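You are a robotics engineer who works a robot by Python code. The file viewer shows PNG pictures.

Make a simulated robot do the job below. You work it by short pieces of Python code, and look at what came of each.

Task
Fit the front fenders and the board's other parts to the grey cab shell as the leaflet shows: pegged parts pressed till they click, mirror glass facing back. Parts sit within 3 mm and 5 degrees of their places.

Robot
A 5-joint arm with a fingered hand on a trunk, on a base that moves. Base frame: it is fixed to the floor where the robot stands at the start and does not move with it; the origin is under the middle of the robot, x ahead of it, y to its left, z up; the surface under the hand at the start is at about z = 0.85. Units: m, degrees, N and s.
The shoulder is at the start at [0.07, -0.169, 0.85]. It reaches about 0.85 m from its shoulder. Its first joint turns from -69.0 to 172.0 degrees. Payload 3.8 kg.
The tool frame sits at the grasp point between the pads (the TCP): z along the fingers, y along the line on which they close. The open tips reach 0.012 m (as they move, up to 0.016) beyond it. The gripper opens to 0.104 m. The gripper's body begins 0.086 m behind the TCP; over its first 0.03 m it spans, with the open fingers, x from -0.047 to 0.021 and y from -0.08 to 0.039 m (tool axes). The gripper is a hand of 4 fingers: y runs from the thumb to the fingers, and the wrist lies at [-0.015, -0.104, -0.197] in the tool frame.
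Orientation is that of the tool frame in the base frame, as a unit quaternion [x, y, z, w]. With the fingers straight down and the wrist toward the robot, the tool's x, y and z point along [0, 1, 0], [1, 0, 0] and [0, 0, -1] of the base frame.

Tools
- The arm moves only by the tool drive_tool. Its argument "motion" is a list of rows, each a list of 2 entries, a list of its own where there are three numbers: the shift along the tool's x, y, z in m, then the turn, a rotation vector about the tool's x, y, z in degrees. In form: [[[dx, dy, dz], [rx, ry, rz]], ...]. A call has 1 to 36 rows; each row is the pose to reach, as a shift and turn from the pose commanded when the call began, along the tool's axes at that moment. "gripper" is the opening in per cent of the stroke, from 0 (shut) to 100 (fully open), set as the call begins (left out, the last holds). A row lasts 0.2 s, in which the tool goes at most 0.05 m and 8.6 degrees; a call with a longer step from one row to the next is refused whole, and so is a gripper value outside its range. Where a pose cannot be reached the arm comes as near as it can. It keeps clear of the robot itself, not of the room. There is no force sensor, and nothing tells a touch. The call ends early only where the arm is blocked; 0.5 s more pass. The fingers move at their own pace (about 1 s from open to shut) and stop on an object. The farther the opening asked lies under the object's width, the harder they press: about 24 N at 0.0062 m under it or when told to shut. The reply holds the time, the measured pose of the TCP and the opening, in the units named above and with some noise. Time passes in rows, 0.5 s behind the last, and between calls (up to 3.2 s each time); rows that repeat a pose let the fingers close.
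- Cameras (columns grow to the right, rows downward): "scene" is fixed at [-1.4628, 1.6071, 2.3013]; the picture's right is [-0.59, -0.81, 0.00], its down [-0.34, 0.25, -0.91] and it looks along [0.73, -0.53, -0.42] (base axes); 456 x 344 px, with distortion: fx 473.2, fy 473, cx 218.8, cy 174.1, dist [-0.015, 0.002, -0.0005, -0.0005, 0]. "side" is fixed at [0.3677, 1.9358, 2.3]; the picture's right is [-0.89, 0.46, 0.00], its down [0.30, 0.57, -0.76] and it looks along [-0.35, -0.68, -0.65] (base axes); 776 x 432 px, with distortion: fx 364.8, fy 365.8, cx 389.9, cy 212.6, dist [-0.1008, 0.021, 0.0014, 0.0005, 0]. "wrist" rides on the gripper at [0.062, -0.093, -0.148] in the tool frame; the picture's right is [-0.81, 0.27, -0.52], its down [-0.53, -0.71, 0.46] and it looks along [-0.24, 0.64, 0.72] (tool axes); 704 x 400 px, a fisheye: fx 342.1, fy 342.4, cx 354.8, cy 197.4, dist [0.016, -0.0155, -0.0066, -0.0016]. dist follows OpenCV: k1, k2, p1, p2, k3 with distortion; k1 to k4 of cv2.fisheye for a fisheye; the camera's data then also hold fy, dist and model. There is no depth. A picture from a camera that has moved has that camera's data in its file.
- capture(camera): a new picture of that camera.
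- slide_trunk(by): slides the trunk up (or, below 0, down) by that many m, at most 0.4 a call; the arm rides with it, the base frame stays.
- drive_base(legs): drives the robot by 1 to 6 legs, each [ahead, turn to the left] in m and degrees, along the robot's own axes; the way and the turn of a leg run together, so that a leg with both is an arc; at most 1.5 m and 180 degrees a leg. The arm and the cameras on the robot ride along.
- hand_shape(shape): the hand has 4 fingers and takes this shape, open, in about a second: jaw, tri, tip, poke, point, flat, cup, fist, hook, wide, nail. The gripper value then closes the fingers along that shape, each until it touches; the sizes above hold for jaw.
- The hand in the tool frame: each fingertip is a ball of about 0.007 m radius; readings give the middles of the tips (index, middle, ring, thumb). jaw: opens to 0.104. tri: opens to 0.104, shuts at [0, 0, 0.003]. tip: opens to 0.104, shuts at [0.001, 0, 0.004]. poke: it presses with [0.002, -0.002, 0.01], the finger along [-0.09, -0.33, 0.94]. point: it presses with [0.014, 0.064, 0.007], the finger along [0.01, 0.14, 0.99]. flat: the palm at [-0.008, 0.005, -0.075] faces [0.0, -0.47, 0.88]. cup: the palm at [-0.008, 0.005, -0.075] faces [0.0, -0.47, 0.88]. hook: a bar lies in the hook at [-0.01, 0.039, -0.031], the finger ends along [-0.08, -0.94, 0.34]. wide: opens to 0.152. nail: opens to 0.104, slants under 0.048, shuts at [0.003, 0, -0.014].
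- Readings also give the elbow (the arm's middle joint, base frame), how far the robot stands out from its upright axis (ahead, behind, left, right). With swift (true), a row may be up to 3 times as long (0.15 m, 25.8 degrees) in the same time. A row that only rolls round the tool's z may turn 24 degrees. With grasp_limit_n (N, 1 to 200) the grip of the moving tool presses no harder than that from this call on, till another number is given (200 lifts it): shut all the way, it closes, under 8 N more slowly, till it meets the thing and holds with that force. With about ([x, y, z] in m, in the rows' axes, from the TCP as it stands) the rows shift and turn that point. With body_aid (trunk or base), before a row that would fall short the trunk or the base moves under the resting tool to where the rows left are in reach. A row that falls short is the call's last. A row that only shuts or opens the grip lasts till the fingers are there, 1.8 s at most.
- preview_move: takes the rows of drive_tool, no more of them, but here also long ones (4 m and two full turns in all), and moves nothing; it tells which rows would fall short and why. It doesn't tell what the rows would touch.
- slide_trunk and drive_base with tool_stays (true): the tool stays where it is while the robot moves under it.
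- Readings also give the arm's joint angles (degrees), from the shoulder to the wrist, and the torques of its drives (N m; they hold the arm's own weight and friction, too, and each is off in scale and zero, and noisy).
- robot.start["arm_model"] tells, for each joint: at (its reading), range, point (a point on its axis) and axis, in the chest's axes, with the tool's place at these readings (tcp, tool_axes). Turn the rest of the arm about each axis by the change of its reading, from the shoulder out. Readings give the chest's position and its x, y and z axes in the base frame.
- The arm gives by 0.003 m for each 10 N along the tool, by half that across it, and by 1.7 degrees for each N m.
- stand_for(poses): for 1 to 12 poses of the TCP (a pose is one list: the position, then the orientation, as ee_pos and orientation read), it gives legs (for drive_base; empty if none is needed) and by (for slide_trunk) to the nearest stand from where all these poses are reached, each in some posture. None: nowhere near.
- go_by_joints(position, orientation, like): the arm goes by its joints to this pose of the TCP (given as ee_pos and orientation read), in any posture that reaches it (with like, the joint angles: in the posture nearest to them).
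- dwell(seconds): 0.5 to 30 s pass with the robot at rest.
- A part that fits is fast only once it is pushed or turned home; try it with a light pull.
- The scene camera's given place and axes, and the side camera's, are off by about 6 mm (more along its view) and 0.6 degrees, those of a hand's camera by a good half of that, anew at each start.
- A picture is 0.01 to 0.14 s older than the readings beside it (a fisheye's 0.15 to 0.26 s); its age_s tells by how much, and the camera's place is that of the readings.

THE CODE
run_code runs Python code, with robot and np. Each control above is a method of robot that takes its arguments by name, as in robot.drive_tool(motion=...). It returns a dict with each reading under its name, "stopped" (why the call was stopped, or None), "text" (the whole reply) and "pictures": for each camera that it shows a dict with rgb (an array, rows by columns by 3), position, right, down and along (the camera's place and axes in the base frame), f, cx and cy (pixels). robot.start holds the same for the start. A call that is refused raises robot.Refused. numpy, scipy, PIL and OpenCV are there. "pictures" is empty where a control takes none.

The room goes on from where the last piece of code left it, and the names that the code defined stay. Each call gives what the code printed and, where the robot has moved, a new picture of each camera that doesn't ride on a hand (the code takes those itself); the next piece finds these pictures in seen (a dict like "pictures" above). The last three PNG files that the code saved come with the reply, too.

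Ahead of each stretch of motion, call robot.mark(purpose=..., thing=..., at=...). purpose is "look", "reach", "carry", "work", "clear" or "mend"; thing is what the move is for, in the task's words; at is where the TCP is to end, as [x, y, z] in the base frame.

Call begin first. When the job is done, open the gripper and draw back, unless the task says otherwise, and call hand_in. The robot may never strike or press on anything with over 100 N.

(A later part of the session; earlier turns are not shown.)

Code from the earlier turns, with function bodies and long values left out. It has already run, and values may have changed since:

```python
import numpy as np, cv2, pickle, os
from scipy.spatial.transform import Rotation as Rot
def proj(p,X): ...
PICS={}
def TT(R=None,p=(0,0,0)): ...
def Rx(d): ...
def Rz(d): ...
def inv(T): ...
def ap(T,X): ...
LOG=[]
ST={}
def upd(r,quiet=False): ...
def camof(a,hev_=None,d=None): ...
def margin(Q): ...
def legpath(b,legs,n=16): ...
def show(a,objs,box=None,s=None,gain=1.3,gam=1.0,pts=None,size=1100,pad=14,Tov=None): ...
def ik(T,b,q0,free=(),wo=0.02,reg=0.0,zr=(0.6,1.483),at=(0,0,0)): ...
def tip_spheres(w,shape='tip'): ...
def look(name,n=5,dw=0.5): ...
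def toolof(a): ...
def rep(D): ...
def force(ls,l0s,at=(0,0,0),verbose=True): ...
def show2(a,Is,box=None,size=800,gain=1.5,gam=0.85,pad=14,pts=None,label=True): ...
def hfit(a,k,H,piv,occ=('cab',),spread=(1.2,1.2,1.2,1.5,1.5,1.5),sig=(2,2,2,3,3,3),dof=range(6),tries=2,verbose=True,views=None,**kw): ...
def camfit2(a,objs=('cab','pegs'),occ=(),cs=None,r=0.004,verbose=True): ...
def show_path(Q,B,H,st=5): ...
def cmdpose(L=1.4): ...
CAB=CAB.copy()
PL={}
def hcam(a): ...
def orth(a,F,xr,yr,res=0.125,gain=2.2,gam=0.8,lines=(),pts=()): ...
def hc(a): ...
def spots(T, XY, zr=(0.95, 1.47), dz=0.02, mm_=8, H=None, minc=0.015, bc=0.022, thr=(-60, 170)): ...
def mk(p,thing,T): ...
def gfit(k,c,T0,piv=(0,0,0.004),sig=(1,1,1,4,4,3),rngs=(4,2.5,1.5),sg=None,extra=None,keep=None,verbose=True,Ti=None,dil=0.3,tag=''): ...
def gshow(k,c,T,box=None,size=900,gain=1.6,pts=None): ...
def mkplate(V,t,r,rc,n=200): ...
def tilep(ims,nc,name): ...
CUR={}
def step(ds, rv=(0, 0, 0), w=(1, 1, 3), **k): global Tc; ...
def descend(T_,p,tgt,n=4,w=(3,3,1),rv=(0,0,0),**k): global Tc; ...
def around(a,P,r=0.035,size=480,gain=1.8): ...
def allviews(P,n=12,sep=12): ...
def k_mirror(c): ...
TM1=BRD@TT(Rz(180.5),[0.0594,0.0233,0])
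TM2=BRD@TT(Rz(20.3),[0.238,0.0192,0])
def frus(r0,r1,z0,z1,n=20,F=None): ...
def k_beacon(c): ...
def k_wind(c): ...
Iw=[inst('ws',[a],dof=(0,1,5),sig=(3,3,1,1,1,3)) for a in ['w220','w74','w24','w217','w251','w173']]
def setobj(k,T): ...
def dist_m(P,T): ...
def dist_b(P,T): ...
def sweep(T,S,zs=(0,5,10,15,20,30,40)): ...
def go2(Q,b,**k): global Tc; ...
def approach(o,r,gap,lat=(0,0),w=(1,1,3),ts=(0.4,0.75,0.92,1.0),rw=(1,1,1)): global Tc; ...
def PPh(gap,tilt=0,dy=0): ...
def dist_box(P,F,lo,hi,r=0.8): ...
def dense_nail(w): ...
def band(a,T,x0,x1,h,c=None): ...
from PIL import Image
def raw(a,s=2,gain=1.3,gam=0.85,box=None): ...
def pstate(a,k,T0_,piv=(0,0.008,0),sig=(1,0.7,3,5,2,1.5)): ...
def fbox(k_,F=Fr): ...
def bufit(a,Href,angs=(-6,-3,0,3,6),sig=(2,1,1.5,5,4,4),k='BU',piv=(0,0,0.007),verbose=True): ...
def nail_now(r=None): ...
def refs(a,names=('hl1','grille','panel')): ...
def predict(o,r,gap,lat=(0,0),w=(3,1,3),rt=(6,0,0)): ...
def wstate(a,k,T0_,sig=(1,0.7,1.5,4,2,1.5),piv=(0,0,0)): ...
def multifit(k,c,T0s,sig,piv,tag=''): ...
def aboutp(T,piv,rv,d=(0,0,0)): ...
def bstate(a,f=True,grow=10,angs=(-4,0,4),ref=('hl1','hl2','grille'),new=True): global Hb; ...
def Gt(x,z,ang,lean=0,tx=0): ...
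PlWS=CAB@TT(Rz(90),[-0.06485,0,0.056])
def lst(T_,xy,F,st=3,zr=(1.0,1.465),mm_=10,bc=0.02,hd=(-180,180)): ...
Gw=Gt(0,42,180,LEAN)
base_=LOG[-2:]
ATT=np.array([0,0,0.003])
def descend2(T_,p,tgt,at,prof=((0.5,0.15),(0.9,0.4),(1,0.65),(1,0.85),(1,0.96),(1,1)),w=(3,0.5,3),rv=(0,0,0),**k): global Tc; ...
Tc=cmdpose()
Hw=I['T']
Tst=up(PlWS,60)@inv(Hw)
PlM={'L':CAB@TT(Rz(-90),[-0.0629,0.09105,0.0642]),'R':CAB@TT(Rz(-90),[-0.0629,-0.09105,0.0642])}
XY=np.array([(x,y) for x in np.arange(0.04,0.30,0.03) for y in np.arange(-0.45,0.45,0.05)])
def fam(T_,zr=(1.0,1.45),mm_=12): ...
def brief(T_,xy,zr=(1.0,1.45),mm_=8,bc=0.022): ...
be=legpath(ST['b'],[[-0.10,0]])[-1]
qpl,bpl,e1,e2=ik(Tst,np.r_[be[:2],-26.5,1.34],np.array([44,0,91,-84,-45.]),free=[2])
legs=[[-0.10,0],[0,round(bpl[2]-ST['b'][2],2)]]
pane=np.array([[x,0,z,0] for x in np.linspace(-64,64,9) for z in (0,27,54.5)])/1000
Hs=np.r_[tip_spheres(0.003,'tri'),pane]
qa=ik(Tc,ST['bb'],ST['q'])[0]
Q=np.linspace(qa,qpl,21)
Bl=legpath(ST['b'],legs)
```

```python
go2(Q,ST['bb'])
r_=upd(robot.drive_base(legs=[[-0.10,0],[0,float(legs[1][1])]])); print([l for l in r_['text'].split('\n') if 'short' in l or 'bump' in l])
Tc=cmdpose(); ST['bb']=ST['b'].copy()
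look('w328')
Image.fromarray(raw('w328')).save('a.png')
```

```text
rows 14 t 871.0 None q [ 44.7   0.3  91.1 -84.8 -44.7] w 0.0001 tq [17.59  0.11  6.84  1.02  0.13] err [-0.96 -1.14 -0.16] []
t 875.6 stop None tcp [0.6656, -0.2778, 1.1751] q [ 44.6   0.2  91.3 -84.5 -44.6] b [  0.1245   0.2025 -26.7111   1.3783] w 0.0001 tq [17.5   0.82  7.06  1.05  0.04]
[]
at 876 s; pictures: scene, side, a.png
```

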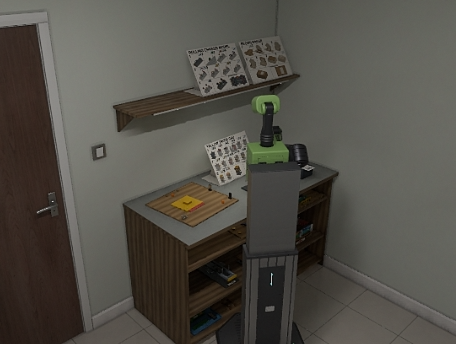

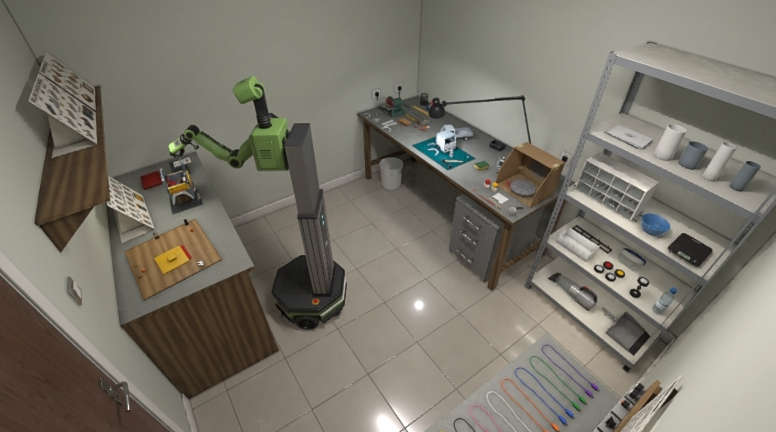

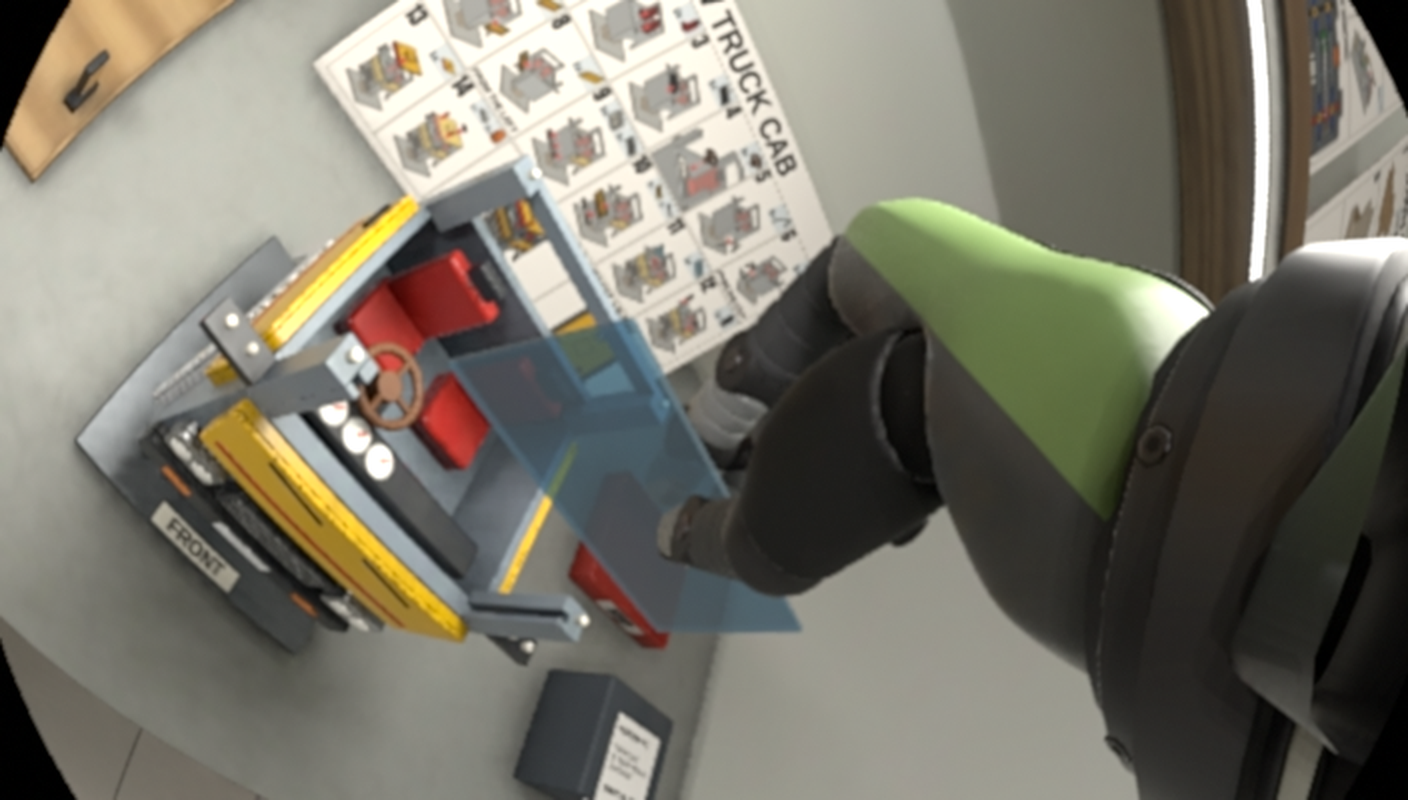

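```python
import cv2
def hullmask(a,Pt,grow=4):
    m=np.zeros((400,704),np.uint8); u=proj(hcam(a),Pt); cv2.fillConvexPoly(m,cv2.convexHull(u.round().astype(np.int32)),1)
    return cv2.dilate(m,np.ones((2*grow+1,2*grow+1),np.uint8))
PANE=np.array([[x,y,z] for x in np.linspace(-64.1,64.1,7) for y in (-1.33,1.33) for z in (0,27,54.5)])/1000
WSC=np.array([[64.1,0,0],[-64.1,0,0]])/1000   # left, right lower corner
def wsstate(a,new=True,f=False,tries=2,fit=True,sig=(1,0.5,1,3,2,3),objs=('cab','pegs','panel')):
    global Hw,Iw
    if new: look(a)
    if 'mask0' not in PICS[a]: PICS[a]['mask0']=PICS[a]['mask'].copy()
    PICS[a]['mask']=PICS[a]['mask0']*(1-hullmask(a,ap(Hw,PANE))); camfit2(a,list(objs),occ=('cab',)); PICS[a]['mask']=PICS[a]['mask0']
    if fit:
        Iw=hfit(a,'ws',Hw,piv=(0,0,0.042),occ=('cab',),sig=sig,tries=tries); Hw=Iw['T']
    P=toolof(a)@Hw; o=(ap(P,WSC)-ap(PlWS,WSC))@CAB[:3,:3]*1000
    r=np.degrees(Rot.from_matrix(CAB[:3,:3].T@P[:3,:3]@PlWS[:3,:3].T@CAB[:3,:3]).as_rotvec())
    print(a,'corners L,R (cab axes)',o.round(2).tolist(),'deg',r.round(2),'| tcp in pane',(ap(inv(Hw),ATT)*1000).round(1),rep(inv(Hw)@inv(Gw))[1],'cmd-cam',((Tc[:3,3]-toolof(a)[:3,3])@CAB[:3,:3]*1000).round(1),'F',force(LOG[-2:],base_,ATT,verbose=False).round(1) if f else '')
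    CUR.update(a=a,H=Hw,F=CAB,at=ap(Hw,[0,0,0]),holes=WSC,Pl=PlWS); return o,r
o,r=wsstate('w328',new=False)
Image.fromarray(show('w328',['cab','pegs'],size=1500,box=(80,60,420,350))).save('a.png')
Image.fromarray(show2('w328',[Iw],size=1000,pad=20)).save('b.png')
```

```text
cam w328 coarse 0.81 [ 0.1 -0.2 -1.   2.3  0.7  1.4] [958, 371, 375]
  hfit w328 score 244 change at piv [-0.13  0.05  0.14] [ 1.31 -0.89  0.54]
  hfit w328 score 239 change at piv [1.37 0.4  0.44] [ 1.12 -0.57  0.14]
w328 corners L,R (cab axes) [[-2.45, -0.94, 100.02], [-1.92, -0.92, 97.88]] deg [0.95 1.2  0.25] | tcp in pane [ 1. -2. 42.] [-5.03 -0.63  2.91] cmd-cam [-0.3  0.3  0.3] F
at 876 s; pictures: a.png, b.png
```

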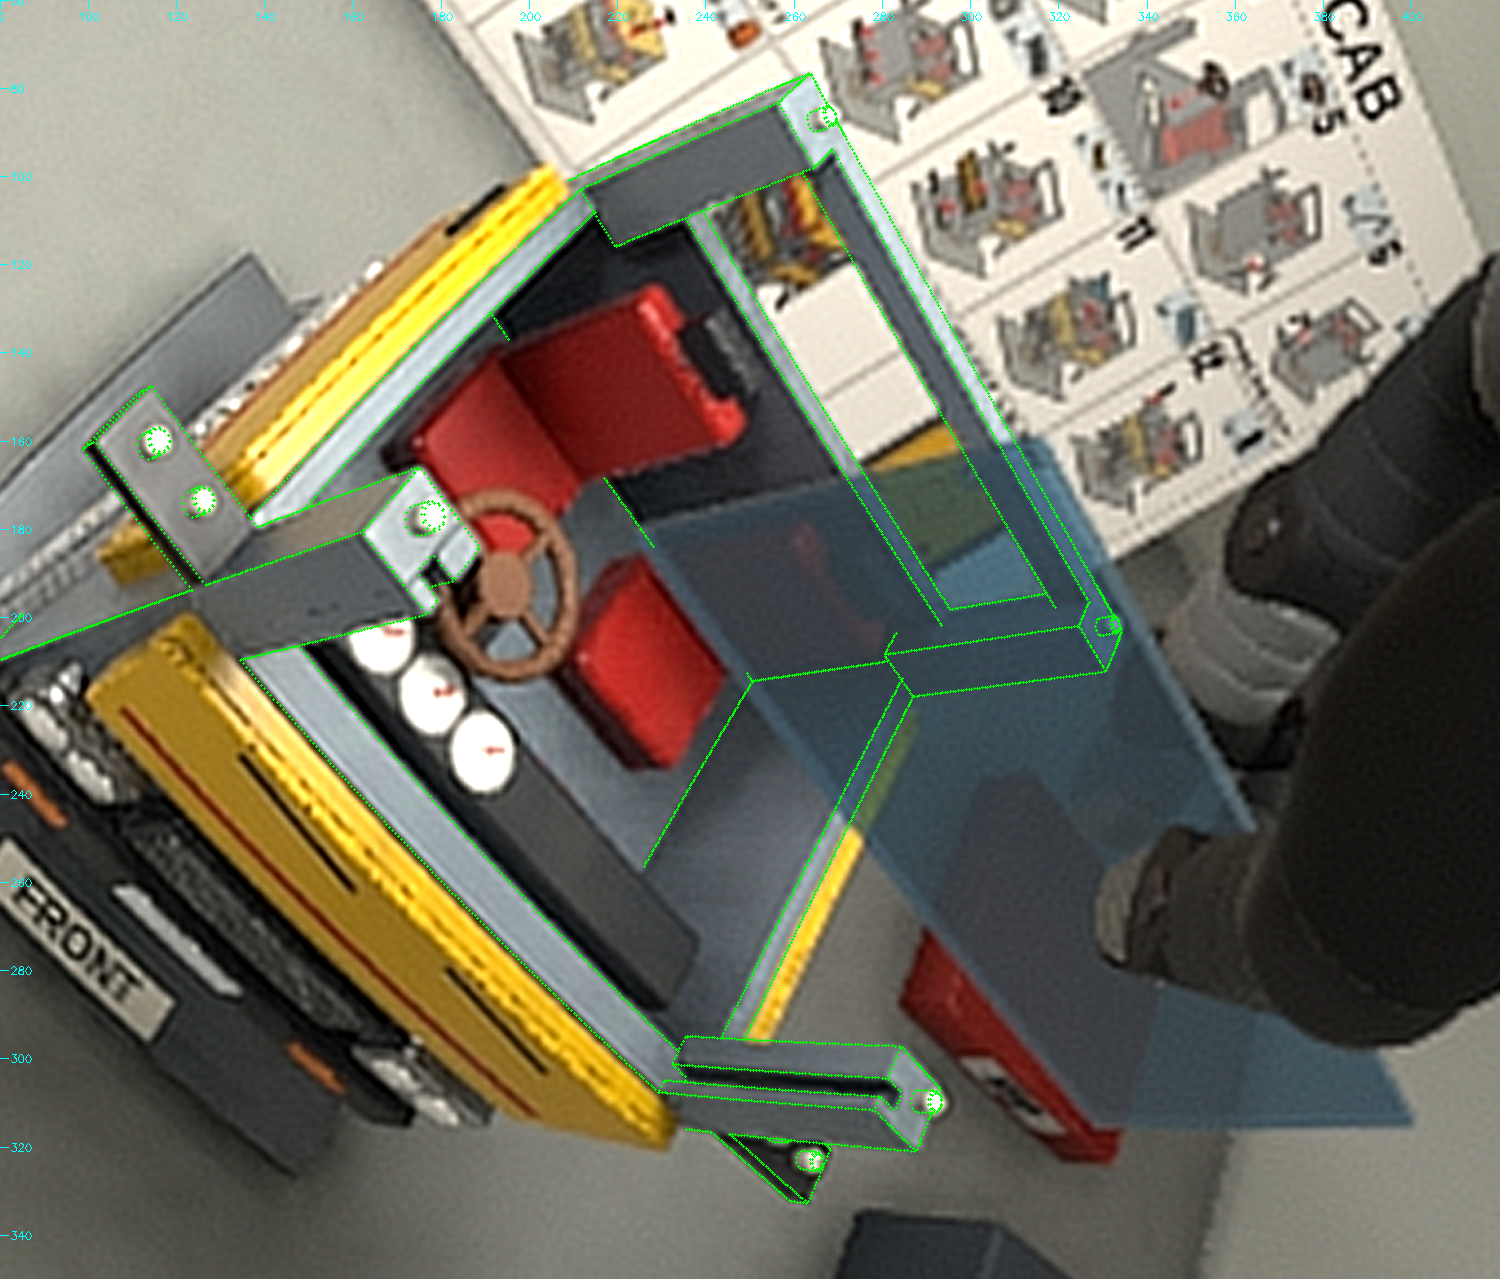

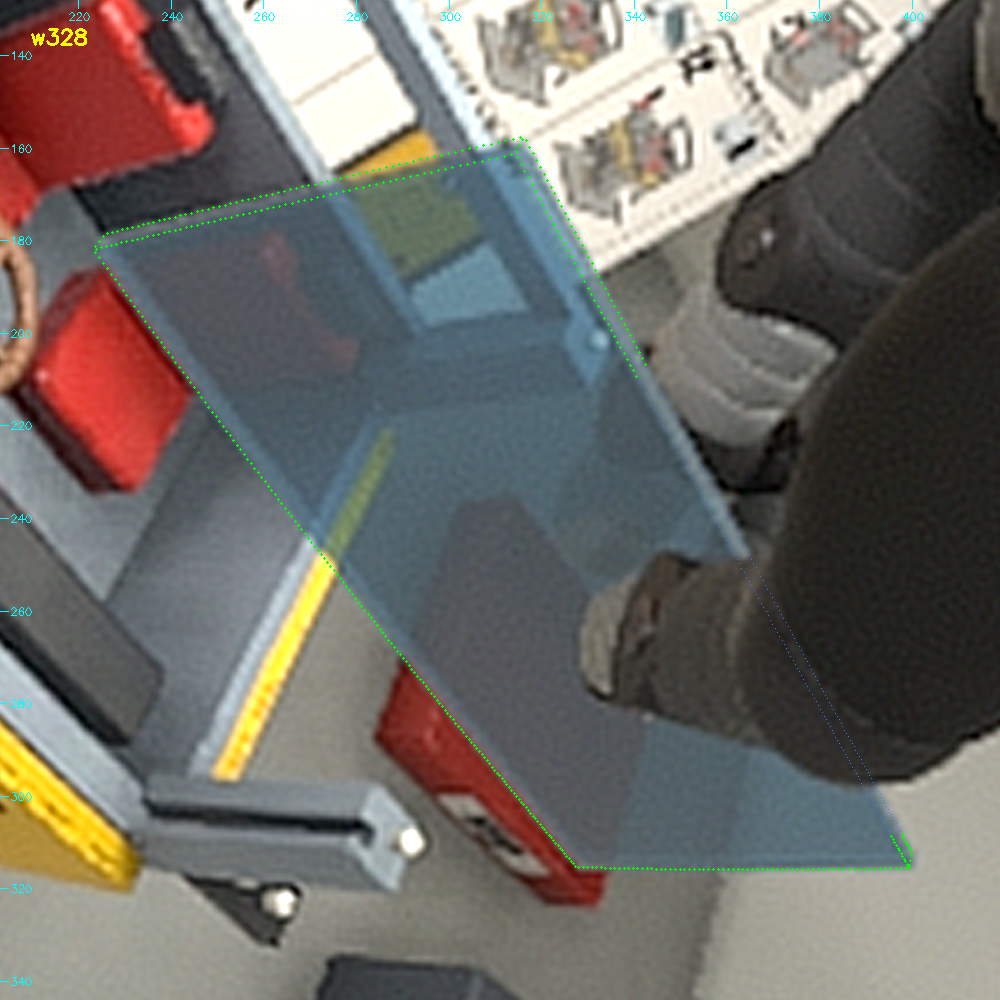

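```python
approach(o,r,59.5,w=(3,1,3),ts=(0.3,0.6,0.85,0.96,1.0))
base_=LOG[-2:]
o,r=wsstate('w329')
def wsview(a,name='a.png'):
    ims=[]
    for s_ in (1,-1):
        c=camof(a); u=proj(c,ap(CAB,np.array([[-0.065,0.063*s_,0.112]])))[0]; h=26 if s_>0 else 20
        bx=(int(u[0]-h),int(u[1]-h),int(u[0]+h),int(u[1]+h))
        ims.append(show2(a,[Iw],box=bx,size=700,gain=1.6)); ims.append(raw(a,s=700/(2*h),gain=1.6,box=bx))
    tilep(ims,2,name)
wsview('w329')
```

```text
end q [ 39.2   0.1  91.3 -77.1 -44.3] mm 0.00 deg [ 0.14 -0.76  0.17]
nudge t 878.0 None w 0.0001 tq [16.    0.56  7.4   1.18  0.02] []
cam w329 coarse 0.83 [-1.1  0.6 -0.2  1.7  1.  -0.3] [933, 308, 383]
  hfit w329 score 224 change at piv [ 0.25 -0.18  0.03] [-0.66 -0.99 -0.03]
  hfit w329 score 213 change at piv [ 1.62 -0.11  0.24] [-0.52 -0.41 -0.63]
w329 corners L,R (cab axes) [[0.41, 0.51, 60.06], [0.85, 0.53, 57.61]] deg [ 1.1  -1.26  0.18] | tcp in pane [ 0.8 -1.8 41.9] [-4.34  0.33  2.98] cmd-cam [-0.4  0.7  1. ] F
at 879 s; pictures: scene, side, a.png
```

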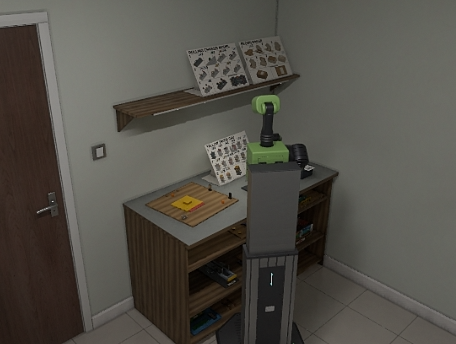

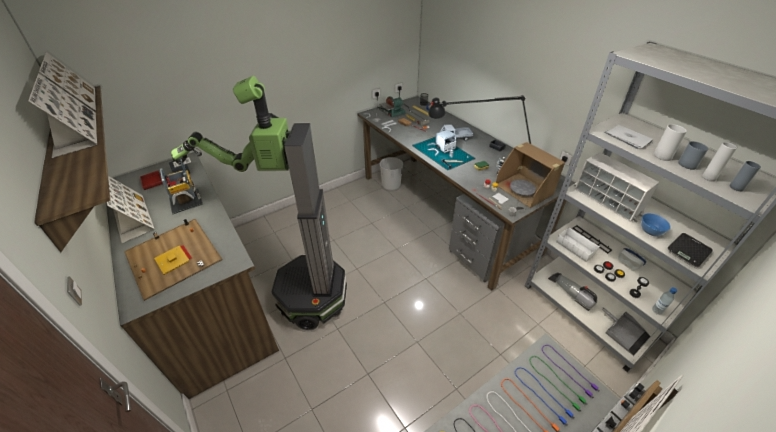

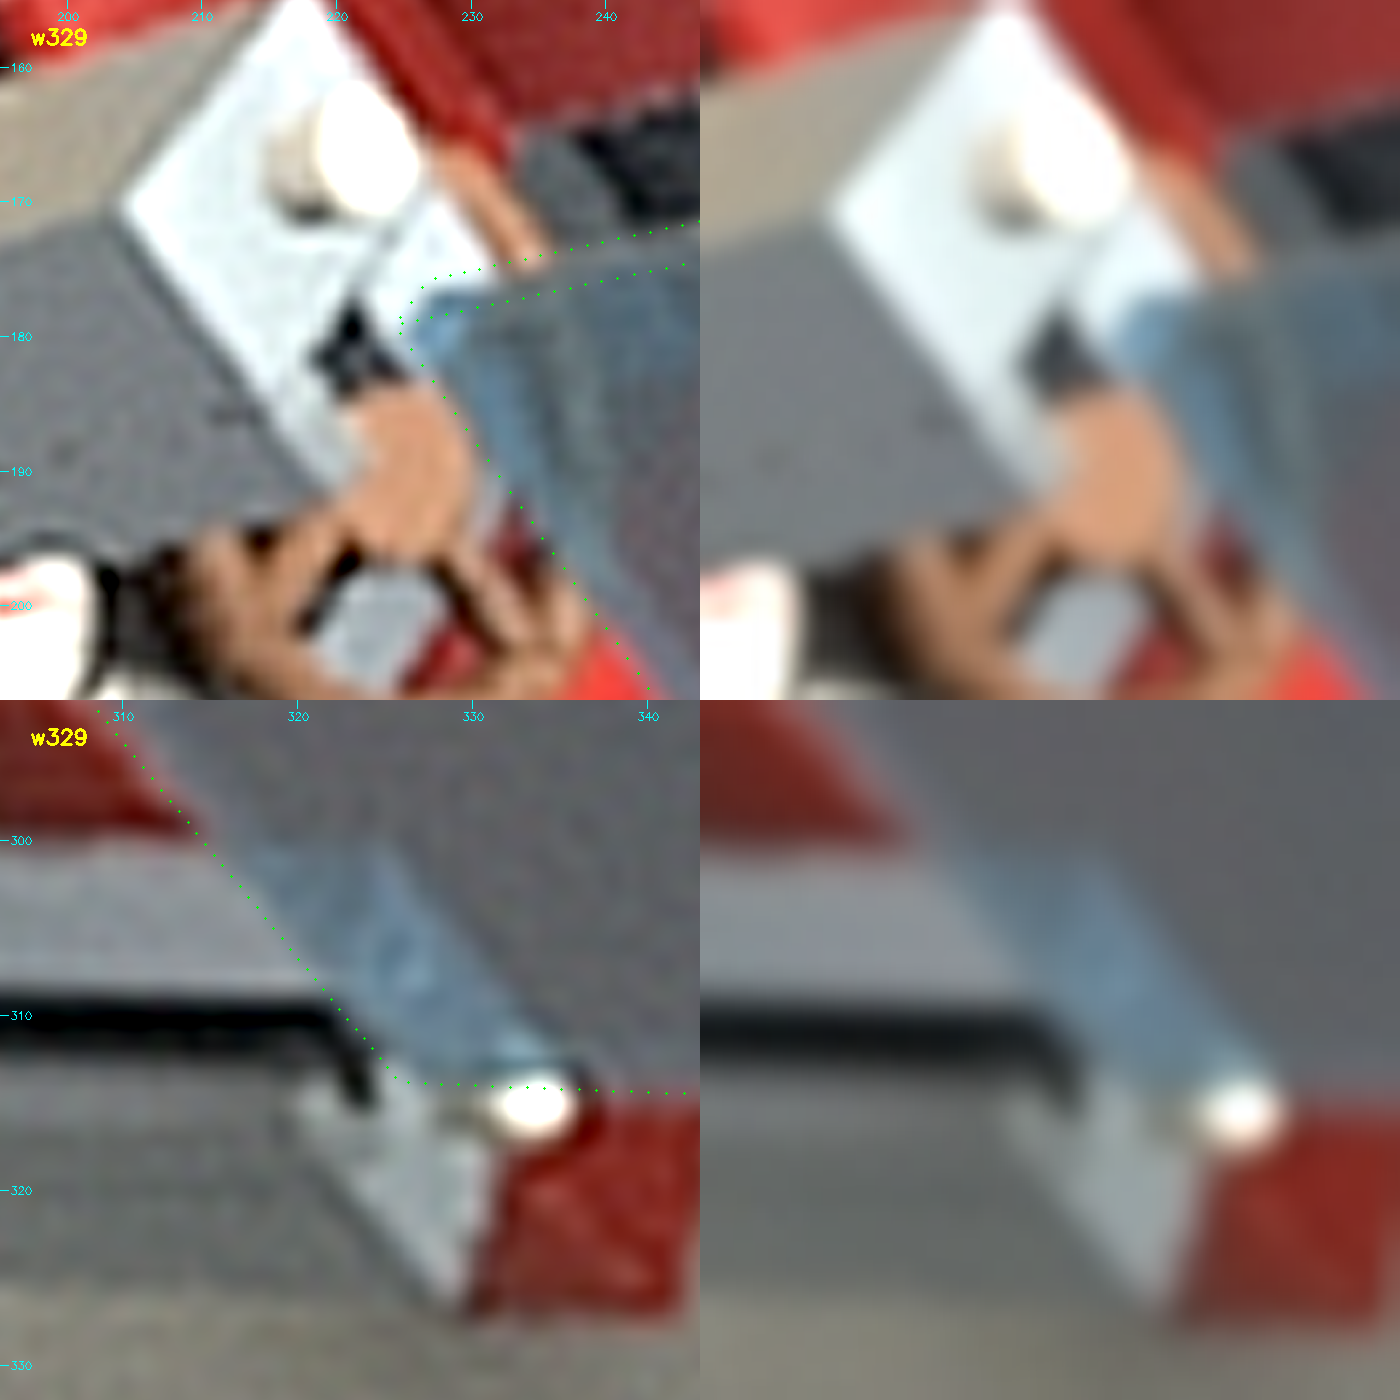

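```python
C_,t_,r_0,_=mkplate([(-64.1,0),(64.1,0),(64.1,54.5),(-64.1,54.5)],2.66,0.2,0.3,n=300)
PL['WS']=(C_,t_,r_0,[]); print(PL['DR'][3] if len(PL['DR'][3])==0 else len(PL['DR'][3]))
P2S=TT(Rx(90),[0,0.00133,0])
for a in ('w326','w327','w328','w329'):
    Hp=gfit('WS',hc(a),Hw@P2S,piv=(0,0.042,0.00133),sig=(1,1,0.4,3,3,3),rngs=(4,3,2,1.5),tag=a); H_=Hp@inv(P2S)
    print('   tcp in pane',(ap(inv(H_),ATT)*1000).round(1),rep(inv(H_)@inv(Gw))[1],((ap(toolof(a)@H_,WSC)-ap(PlWS,WSC))@CAB[:3,:3]*1000).round(2).tolist())
Image.fromarray(gshow('WS',hc('w329'),Hp,size=1300,gain=1.5)).save('a.png')
```

```text
3
 gfit w326 n 140 0 med 0.08 0.00 d [-0.77 -2.12 -0.23  0.85 -0.3  -1.65] dil [0.03] sd [0.67 1.14 0.62 0.95 0.46 0.54]
   tcp in pane [ 1.5 -2.  44.1] [-5.23 -1.3   3.21] [[374.04, 504.79, 32.81], [389.98, 505.79, 34.54]]
 gfit w327 n 126 0 med 0.11 0.00 d [ 0.96 -1.8  -0.07  1.11 -0.92 -2.09] dil [0.22] sd [0.77 0.97 0.41 1.03 0.53 0.6 ]
   tcp in pane [-0.2 -1.9 43.7] [-5.5  -1.77  3.81] [[374.61, 506.23, 32.83], [389.27, 507.1, 35.67]]
 gfit w328 n 131 0 med 0.09 0.00 d [ 0.91 -2.46  0.01 -1.5  -3.38 -4.95] dil [-0.22] sd [0.48 0.69 0.39 0.42 0.42 0.55]
   tcp in pane [-0.2 -1.9 44.3] [-2.98 -4.78  6.17] [[3.03, -2.8, 93.25], [-4.12, -2.43, 99.95]]
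 gfit w329 n 135 0 med 0.23 0.00 d [ 0.3  -1.61 -0.01 -1.4  -2.67 -2.55] dil [-0.04] sd [0.49 0.64 0.38 0.43 0.38 0.54]
   tcp in pane [ 0.5 -1.9 43.5] [-3.02 -2.36  5.55] [[4.49, -1.13, 55.74], [-1.23, -0.96, 58.79]]
at 879 s; pictures: a.png
```

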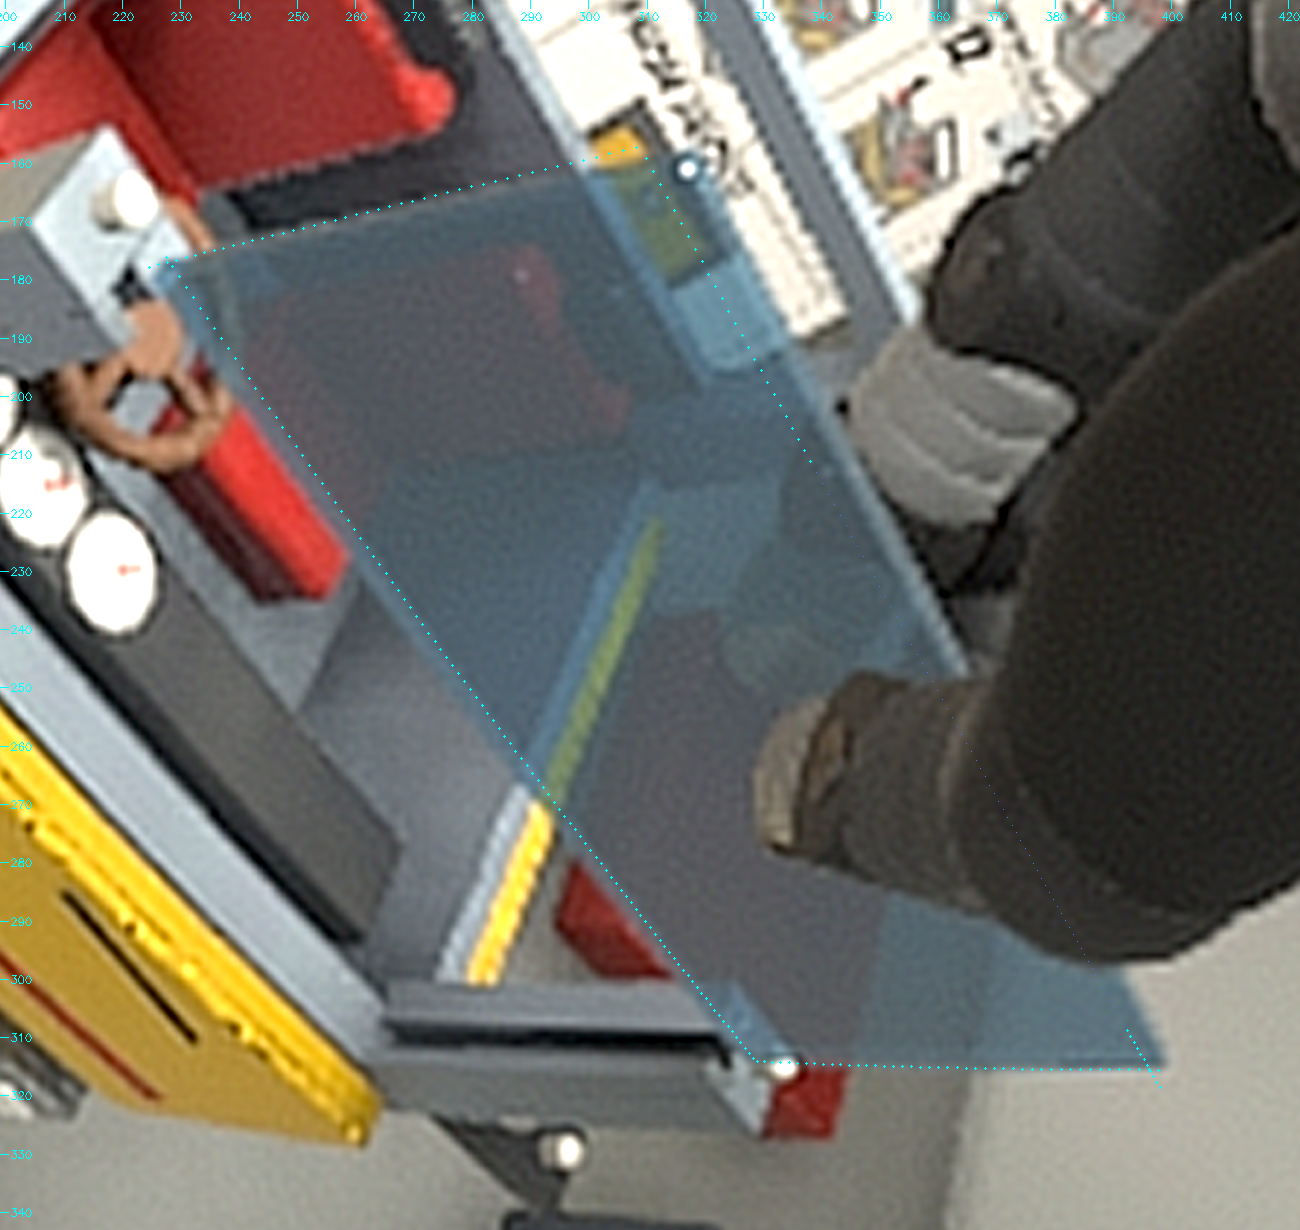

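```python
mk('work','windscreen',PlWS@inv(Hw))
step([[-0.65,-0.5,-0.4],[-0.7,-0.55,-1.4],[-0.7,-0.55,-3.5],[-0.7,-0.55,-6.5]],rv=(0,0.5,-0.18),w=(1,1,3))
o,r=wsstate('w330',f=True)
wsview('w330'); Image.fromarray(show2('w330',[Iw],size=1100,pad=20)).save('b.png')
```

```text
end q [ 38.9   0.2  90.6 -76.5 -44.2] mm 0.00 deg [ 0.26 -0.15  0.04]
nudge t 879.8 None w 0.0001 tq [15.18  0.59  6.84  0.88  0.13] []
cam w330 coarse 0.83 [-1.6  0.5 -0.3  1.3  2.6  1.6] [887, 313, 381]
  hfit w330 score 223 change at piv [ 0.16 -0.13  0.16] [-0.67  2.39 -0.  ]
  hfit w330 score 149 change at piv [ 0.11 -0.07  0.54] [1.14 0.38 0.09]
w330 corners L,R (cab axes) [[0.16, -0.94, 52.5], [0.23, -0.92, 55.06]] deg [-1.15 -1.57  0.05] | tcp in pane [ 0.6 -1.7 41.8] [-3.74 -2.07  2.89] cmd-cam [-0.  -0.1 -0.2] F [-0.2 -0.2 -1.2]
at 880 s; pictures: scene, side, a.png, b.png
```

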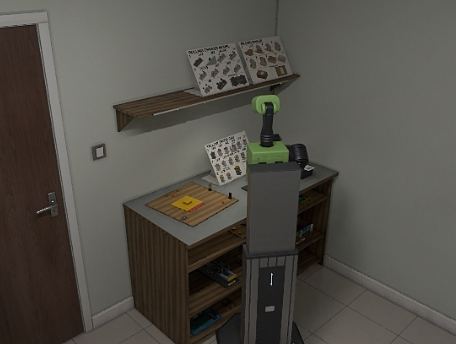

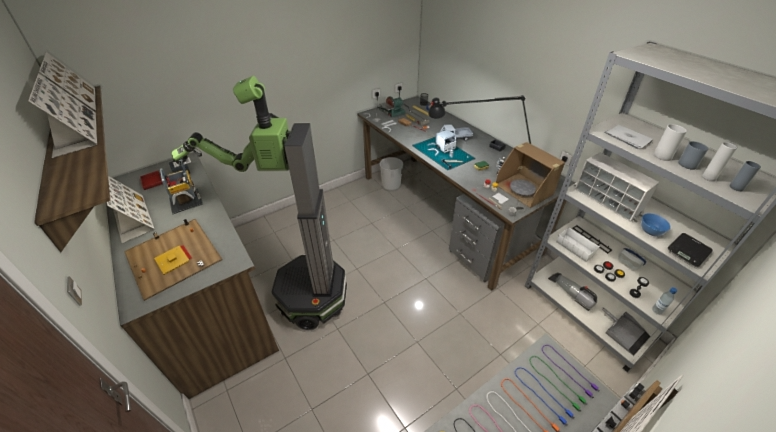

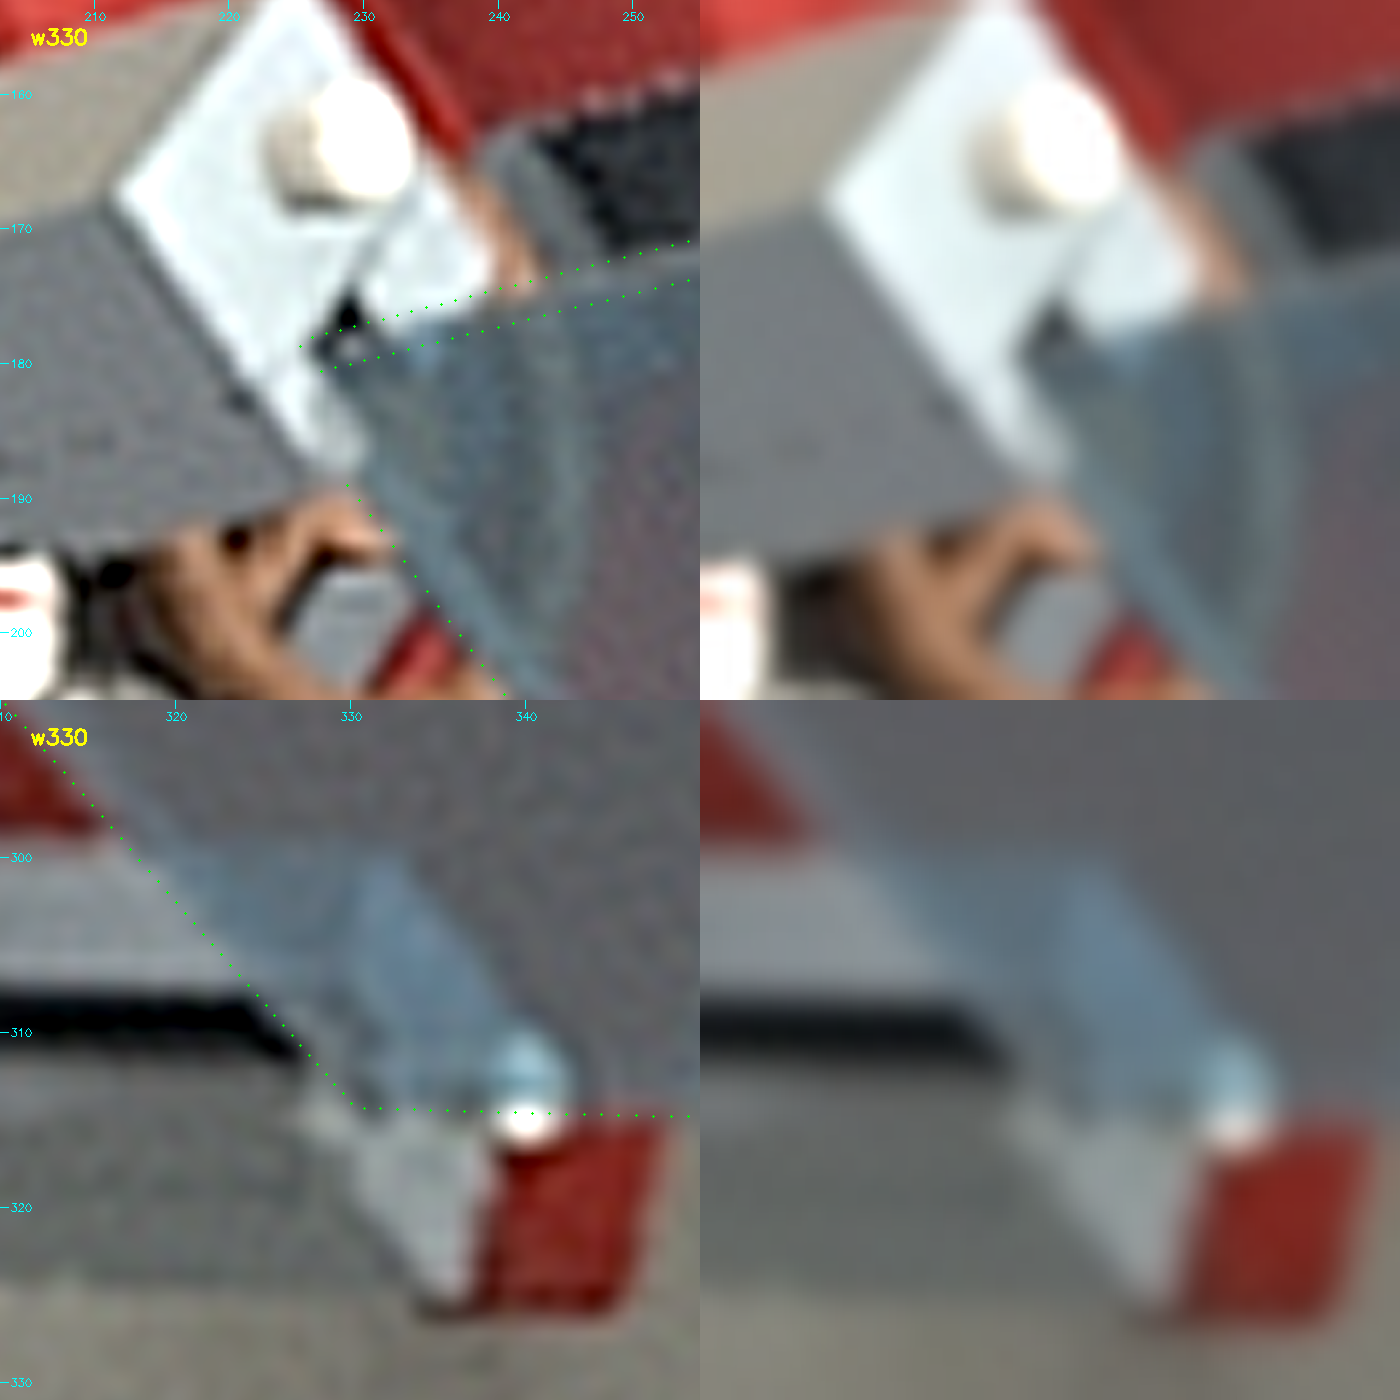

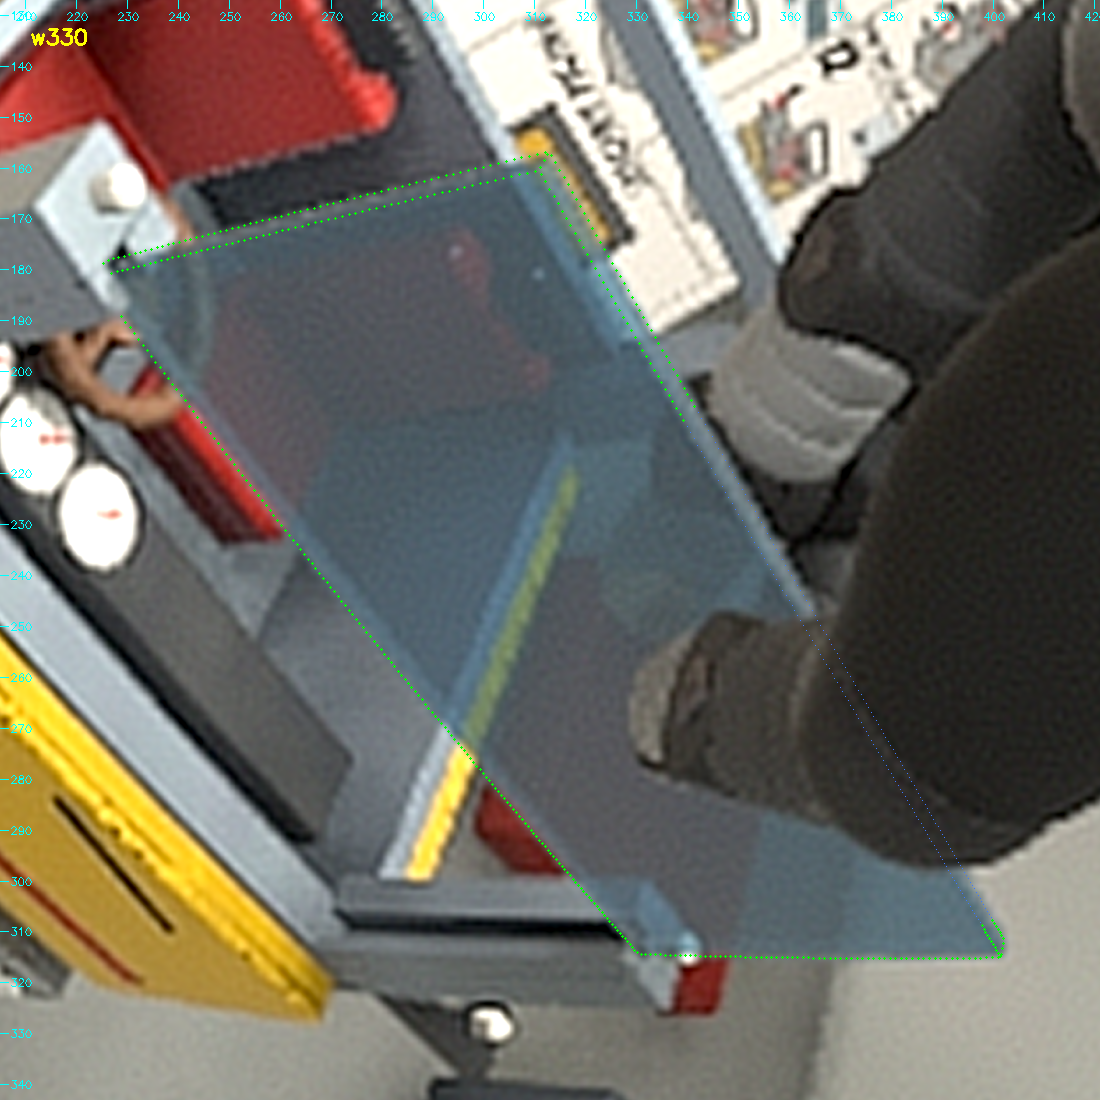

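```python
Ft=CAB@TT(None,[0,0,0.112])
ims=[]
for a in ('w329','w330'):
  for s_ in (-1,1):
    sl=np.array([(-69.9,60),(-66.98,60),(-66.98,65.1),(-63.07,65.1),(-63.07,60),(-56.1,60),(-56.1,74.8),(-69.9,74.8),(-69.9,60)])*[1,s_]
    im=orth(a,Ft,(-74,-52),(55,77) if s_>0 else (-77,-55),res=0.033,gain=1.5,lines=[sl])
    ims.append(np.array(im))
tilep(ims,2,'a.png')
```

```text
at 880 s; pictures: a.png
```

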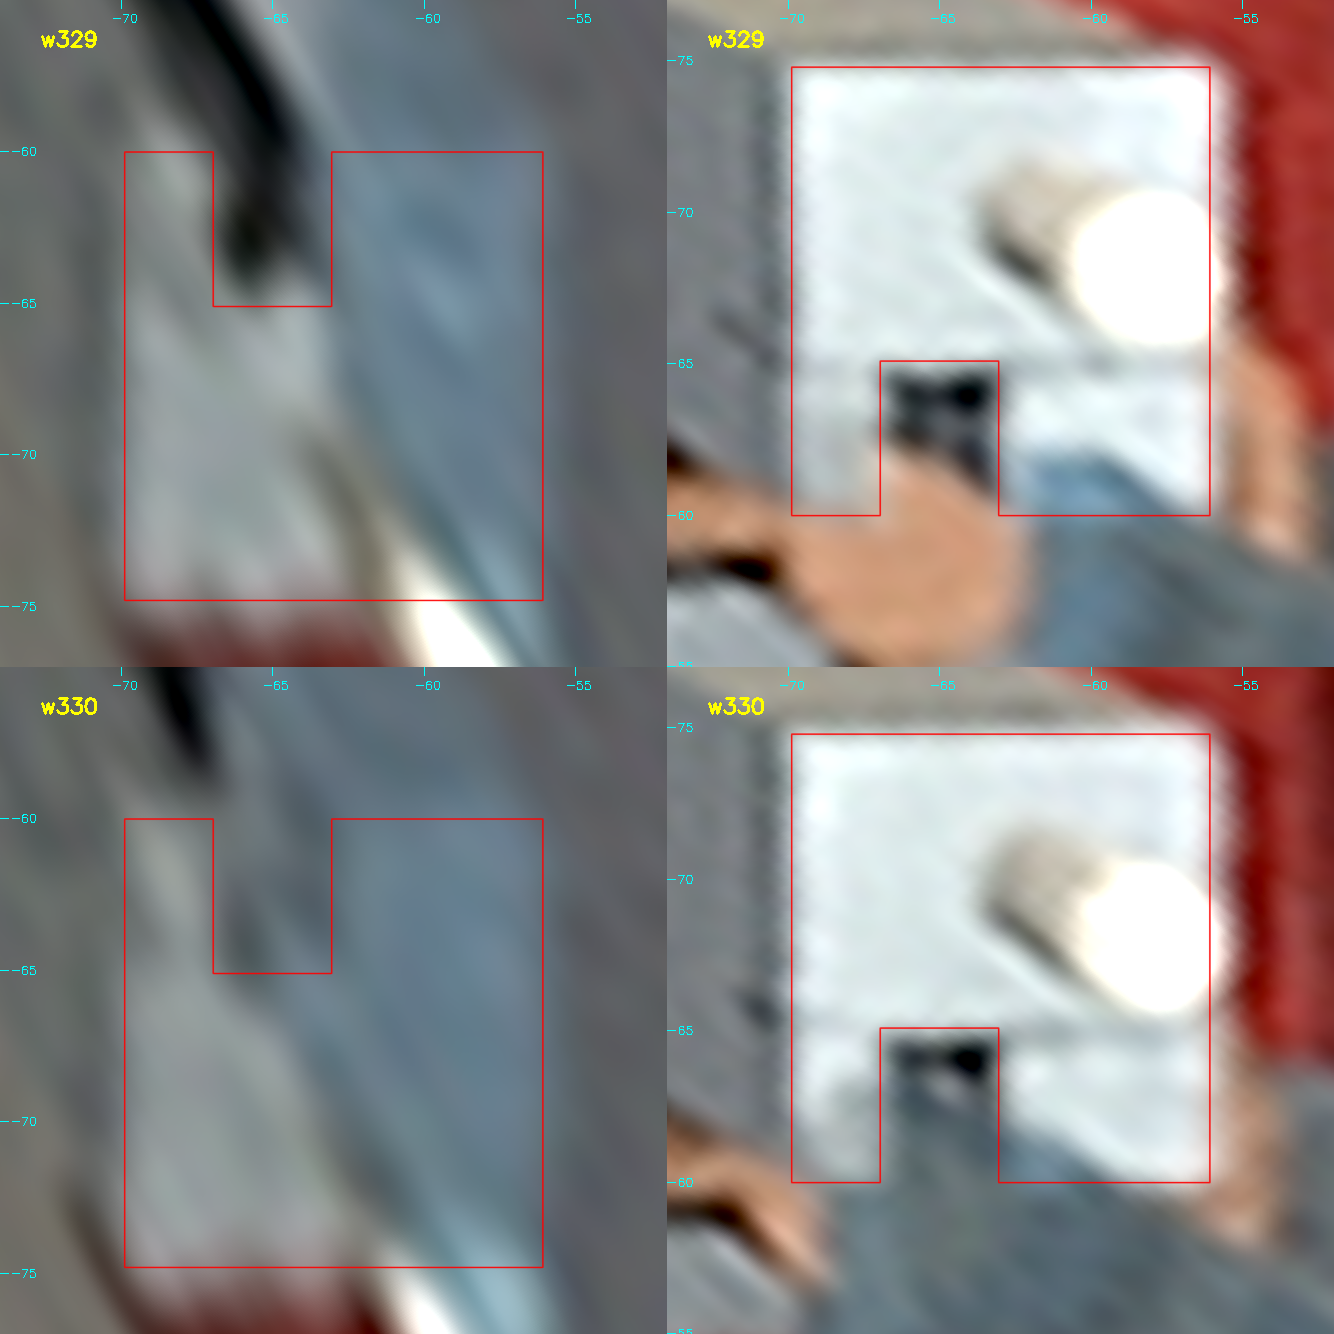

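```python
step([[0.1,0.8,0.9],[0.2,1.4,0.8],[0.2,1.4,-1.5],[0.2,1.3,-5]],rv=(0.5,0.5,0),w=(1,1,3))
o,r=wsstate('w331',f=True,tries=3)
wsview('w331')
```

```text
end q [ 38.9   0.1  89.9 -76.5 -44.1] mm 0.00 deg [-0.01  0.   -0.  ]
nudge t 881.3 None w 0.0001 tq [16.14  0.28  7.75  1.14  0.07] []
cam w331 coarse 0.82 [-1.   0.7 -0.8 -0.1  0.9  1.7] [877, 311, 377]
  hfit w331 score 207 change at piv [-0.35  0.1   0.12] [ 0.41 -0.91 -0.64]
  hfit w331 score 203 change at piv [-0.42 -0.01  0.09] [ 0.5  -0.7  -0.73]
  hfit w331 score 192 change at piv [0.89 0.12 0.39] [ 0.64 -0.18 -1.23]
w331 corners L,R (cab axes) [[0.69, 0.21, 48.03], [-0.46, 0.22, 47.48]] deg [ 0.25 -0.76 -0.52] | tcp in pane [ 1.  -1.8 41.6] [-4.11 -1.17  3.56] cmd-cam [-0.   0.4  0.9] F [-0.   1.1  0.5]
at 882 s; pictures: scene, side, a.png
```

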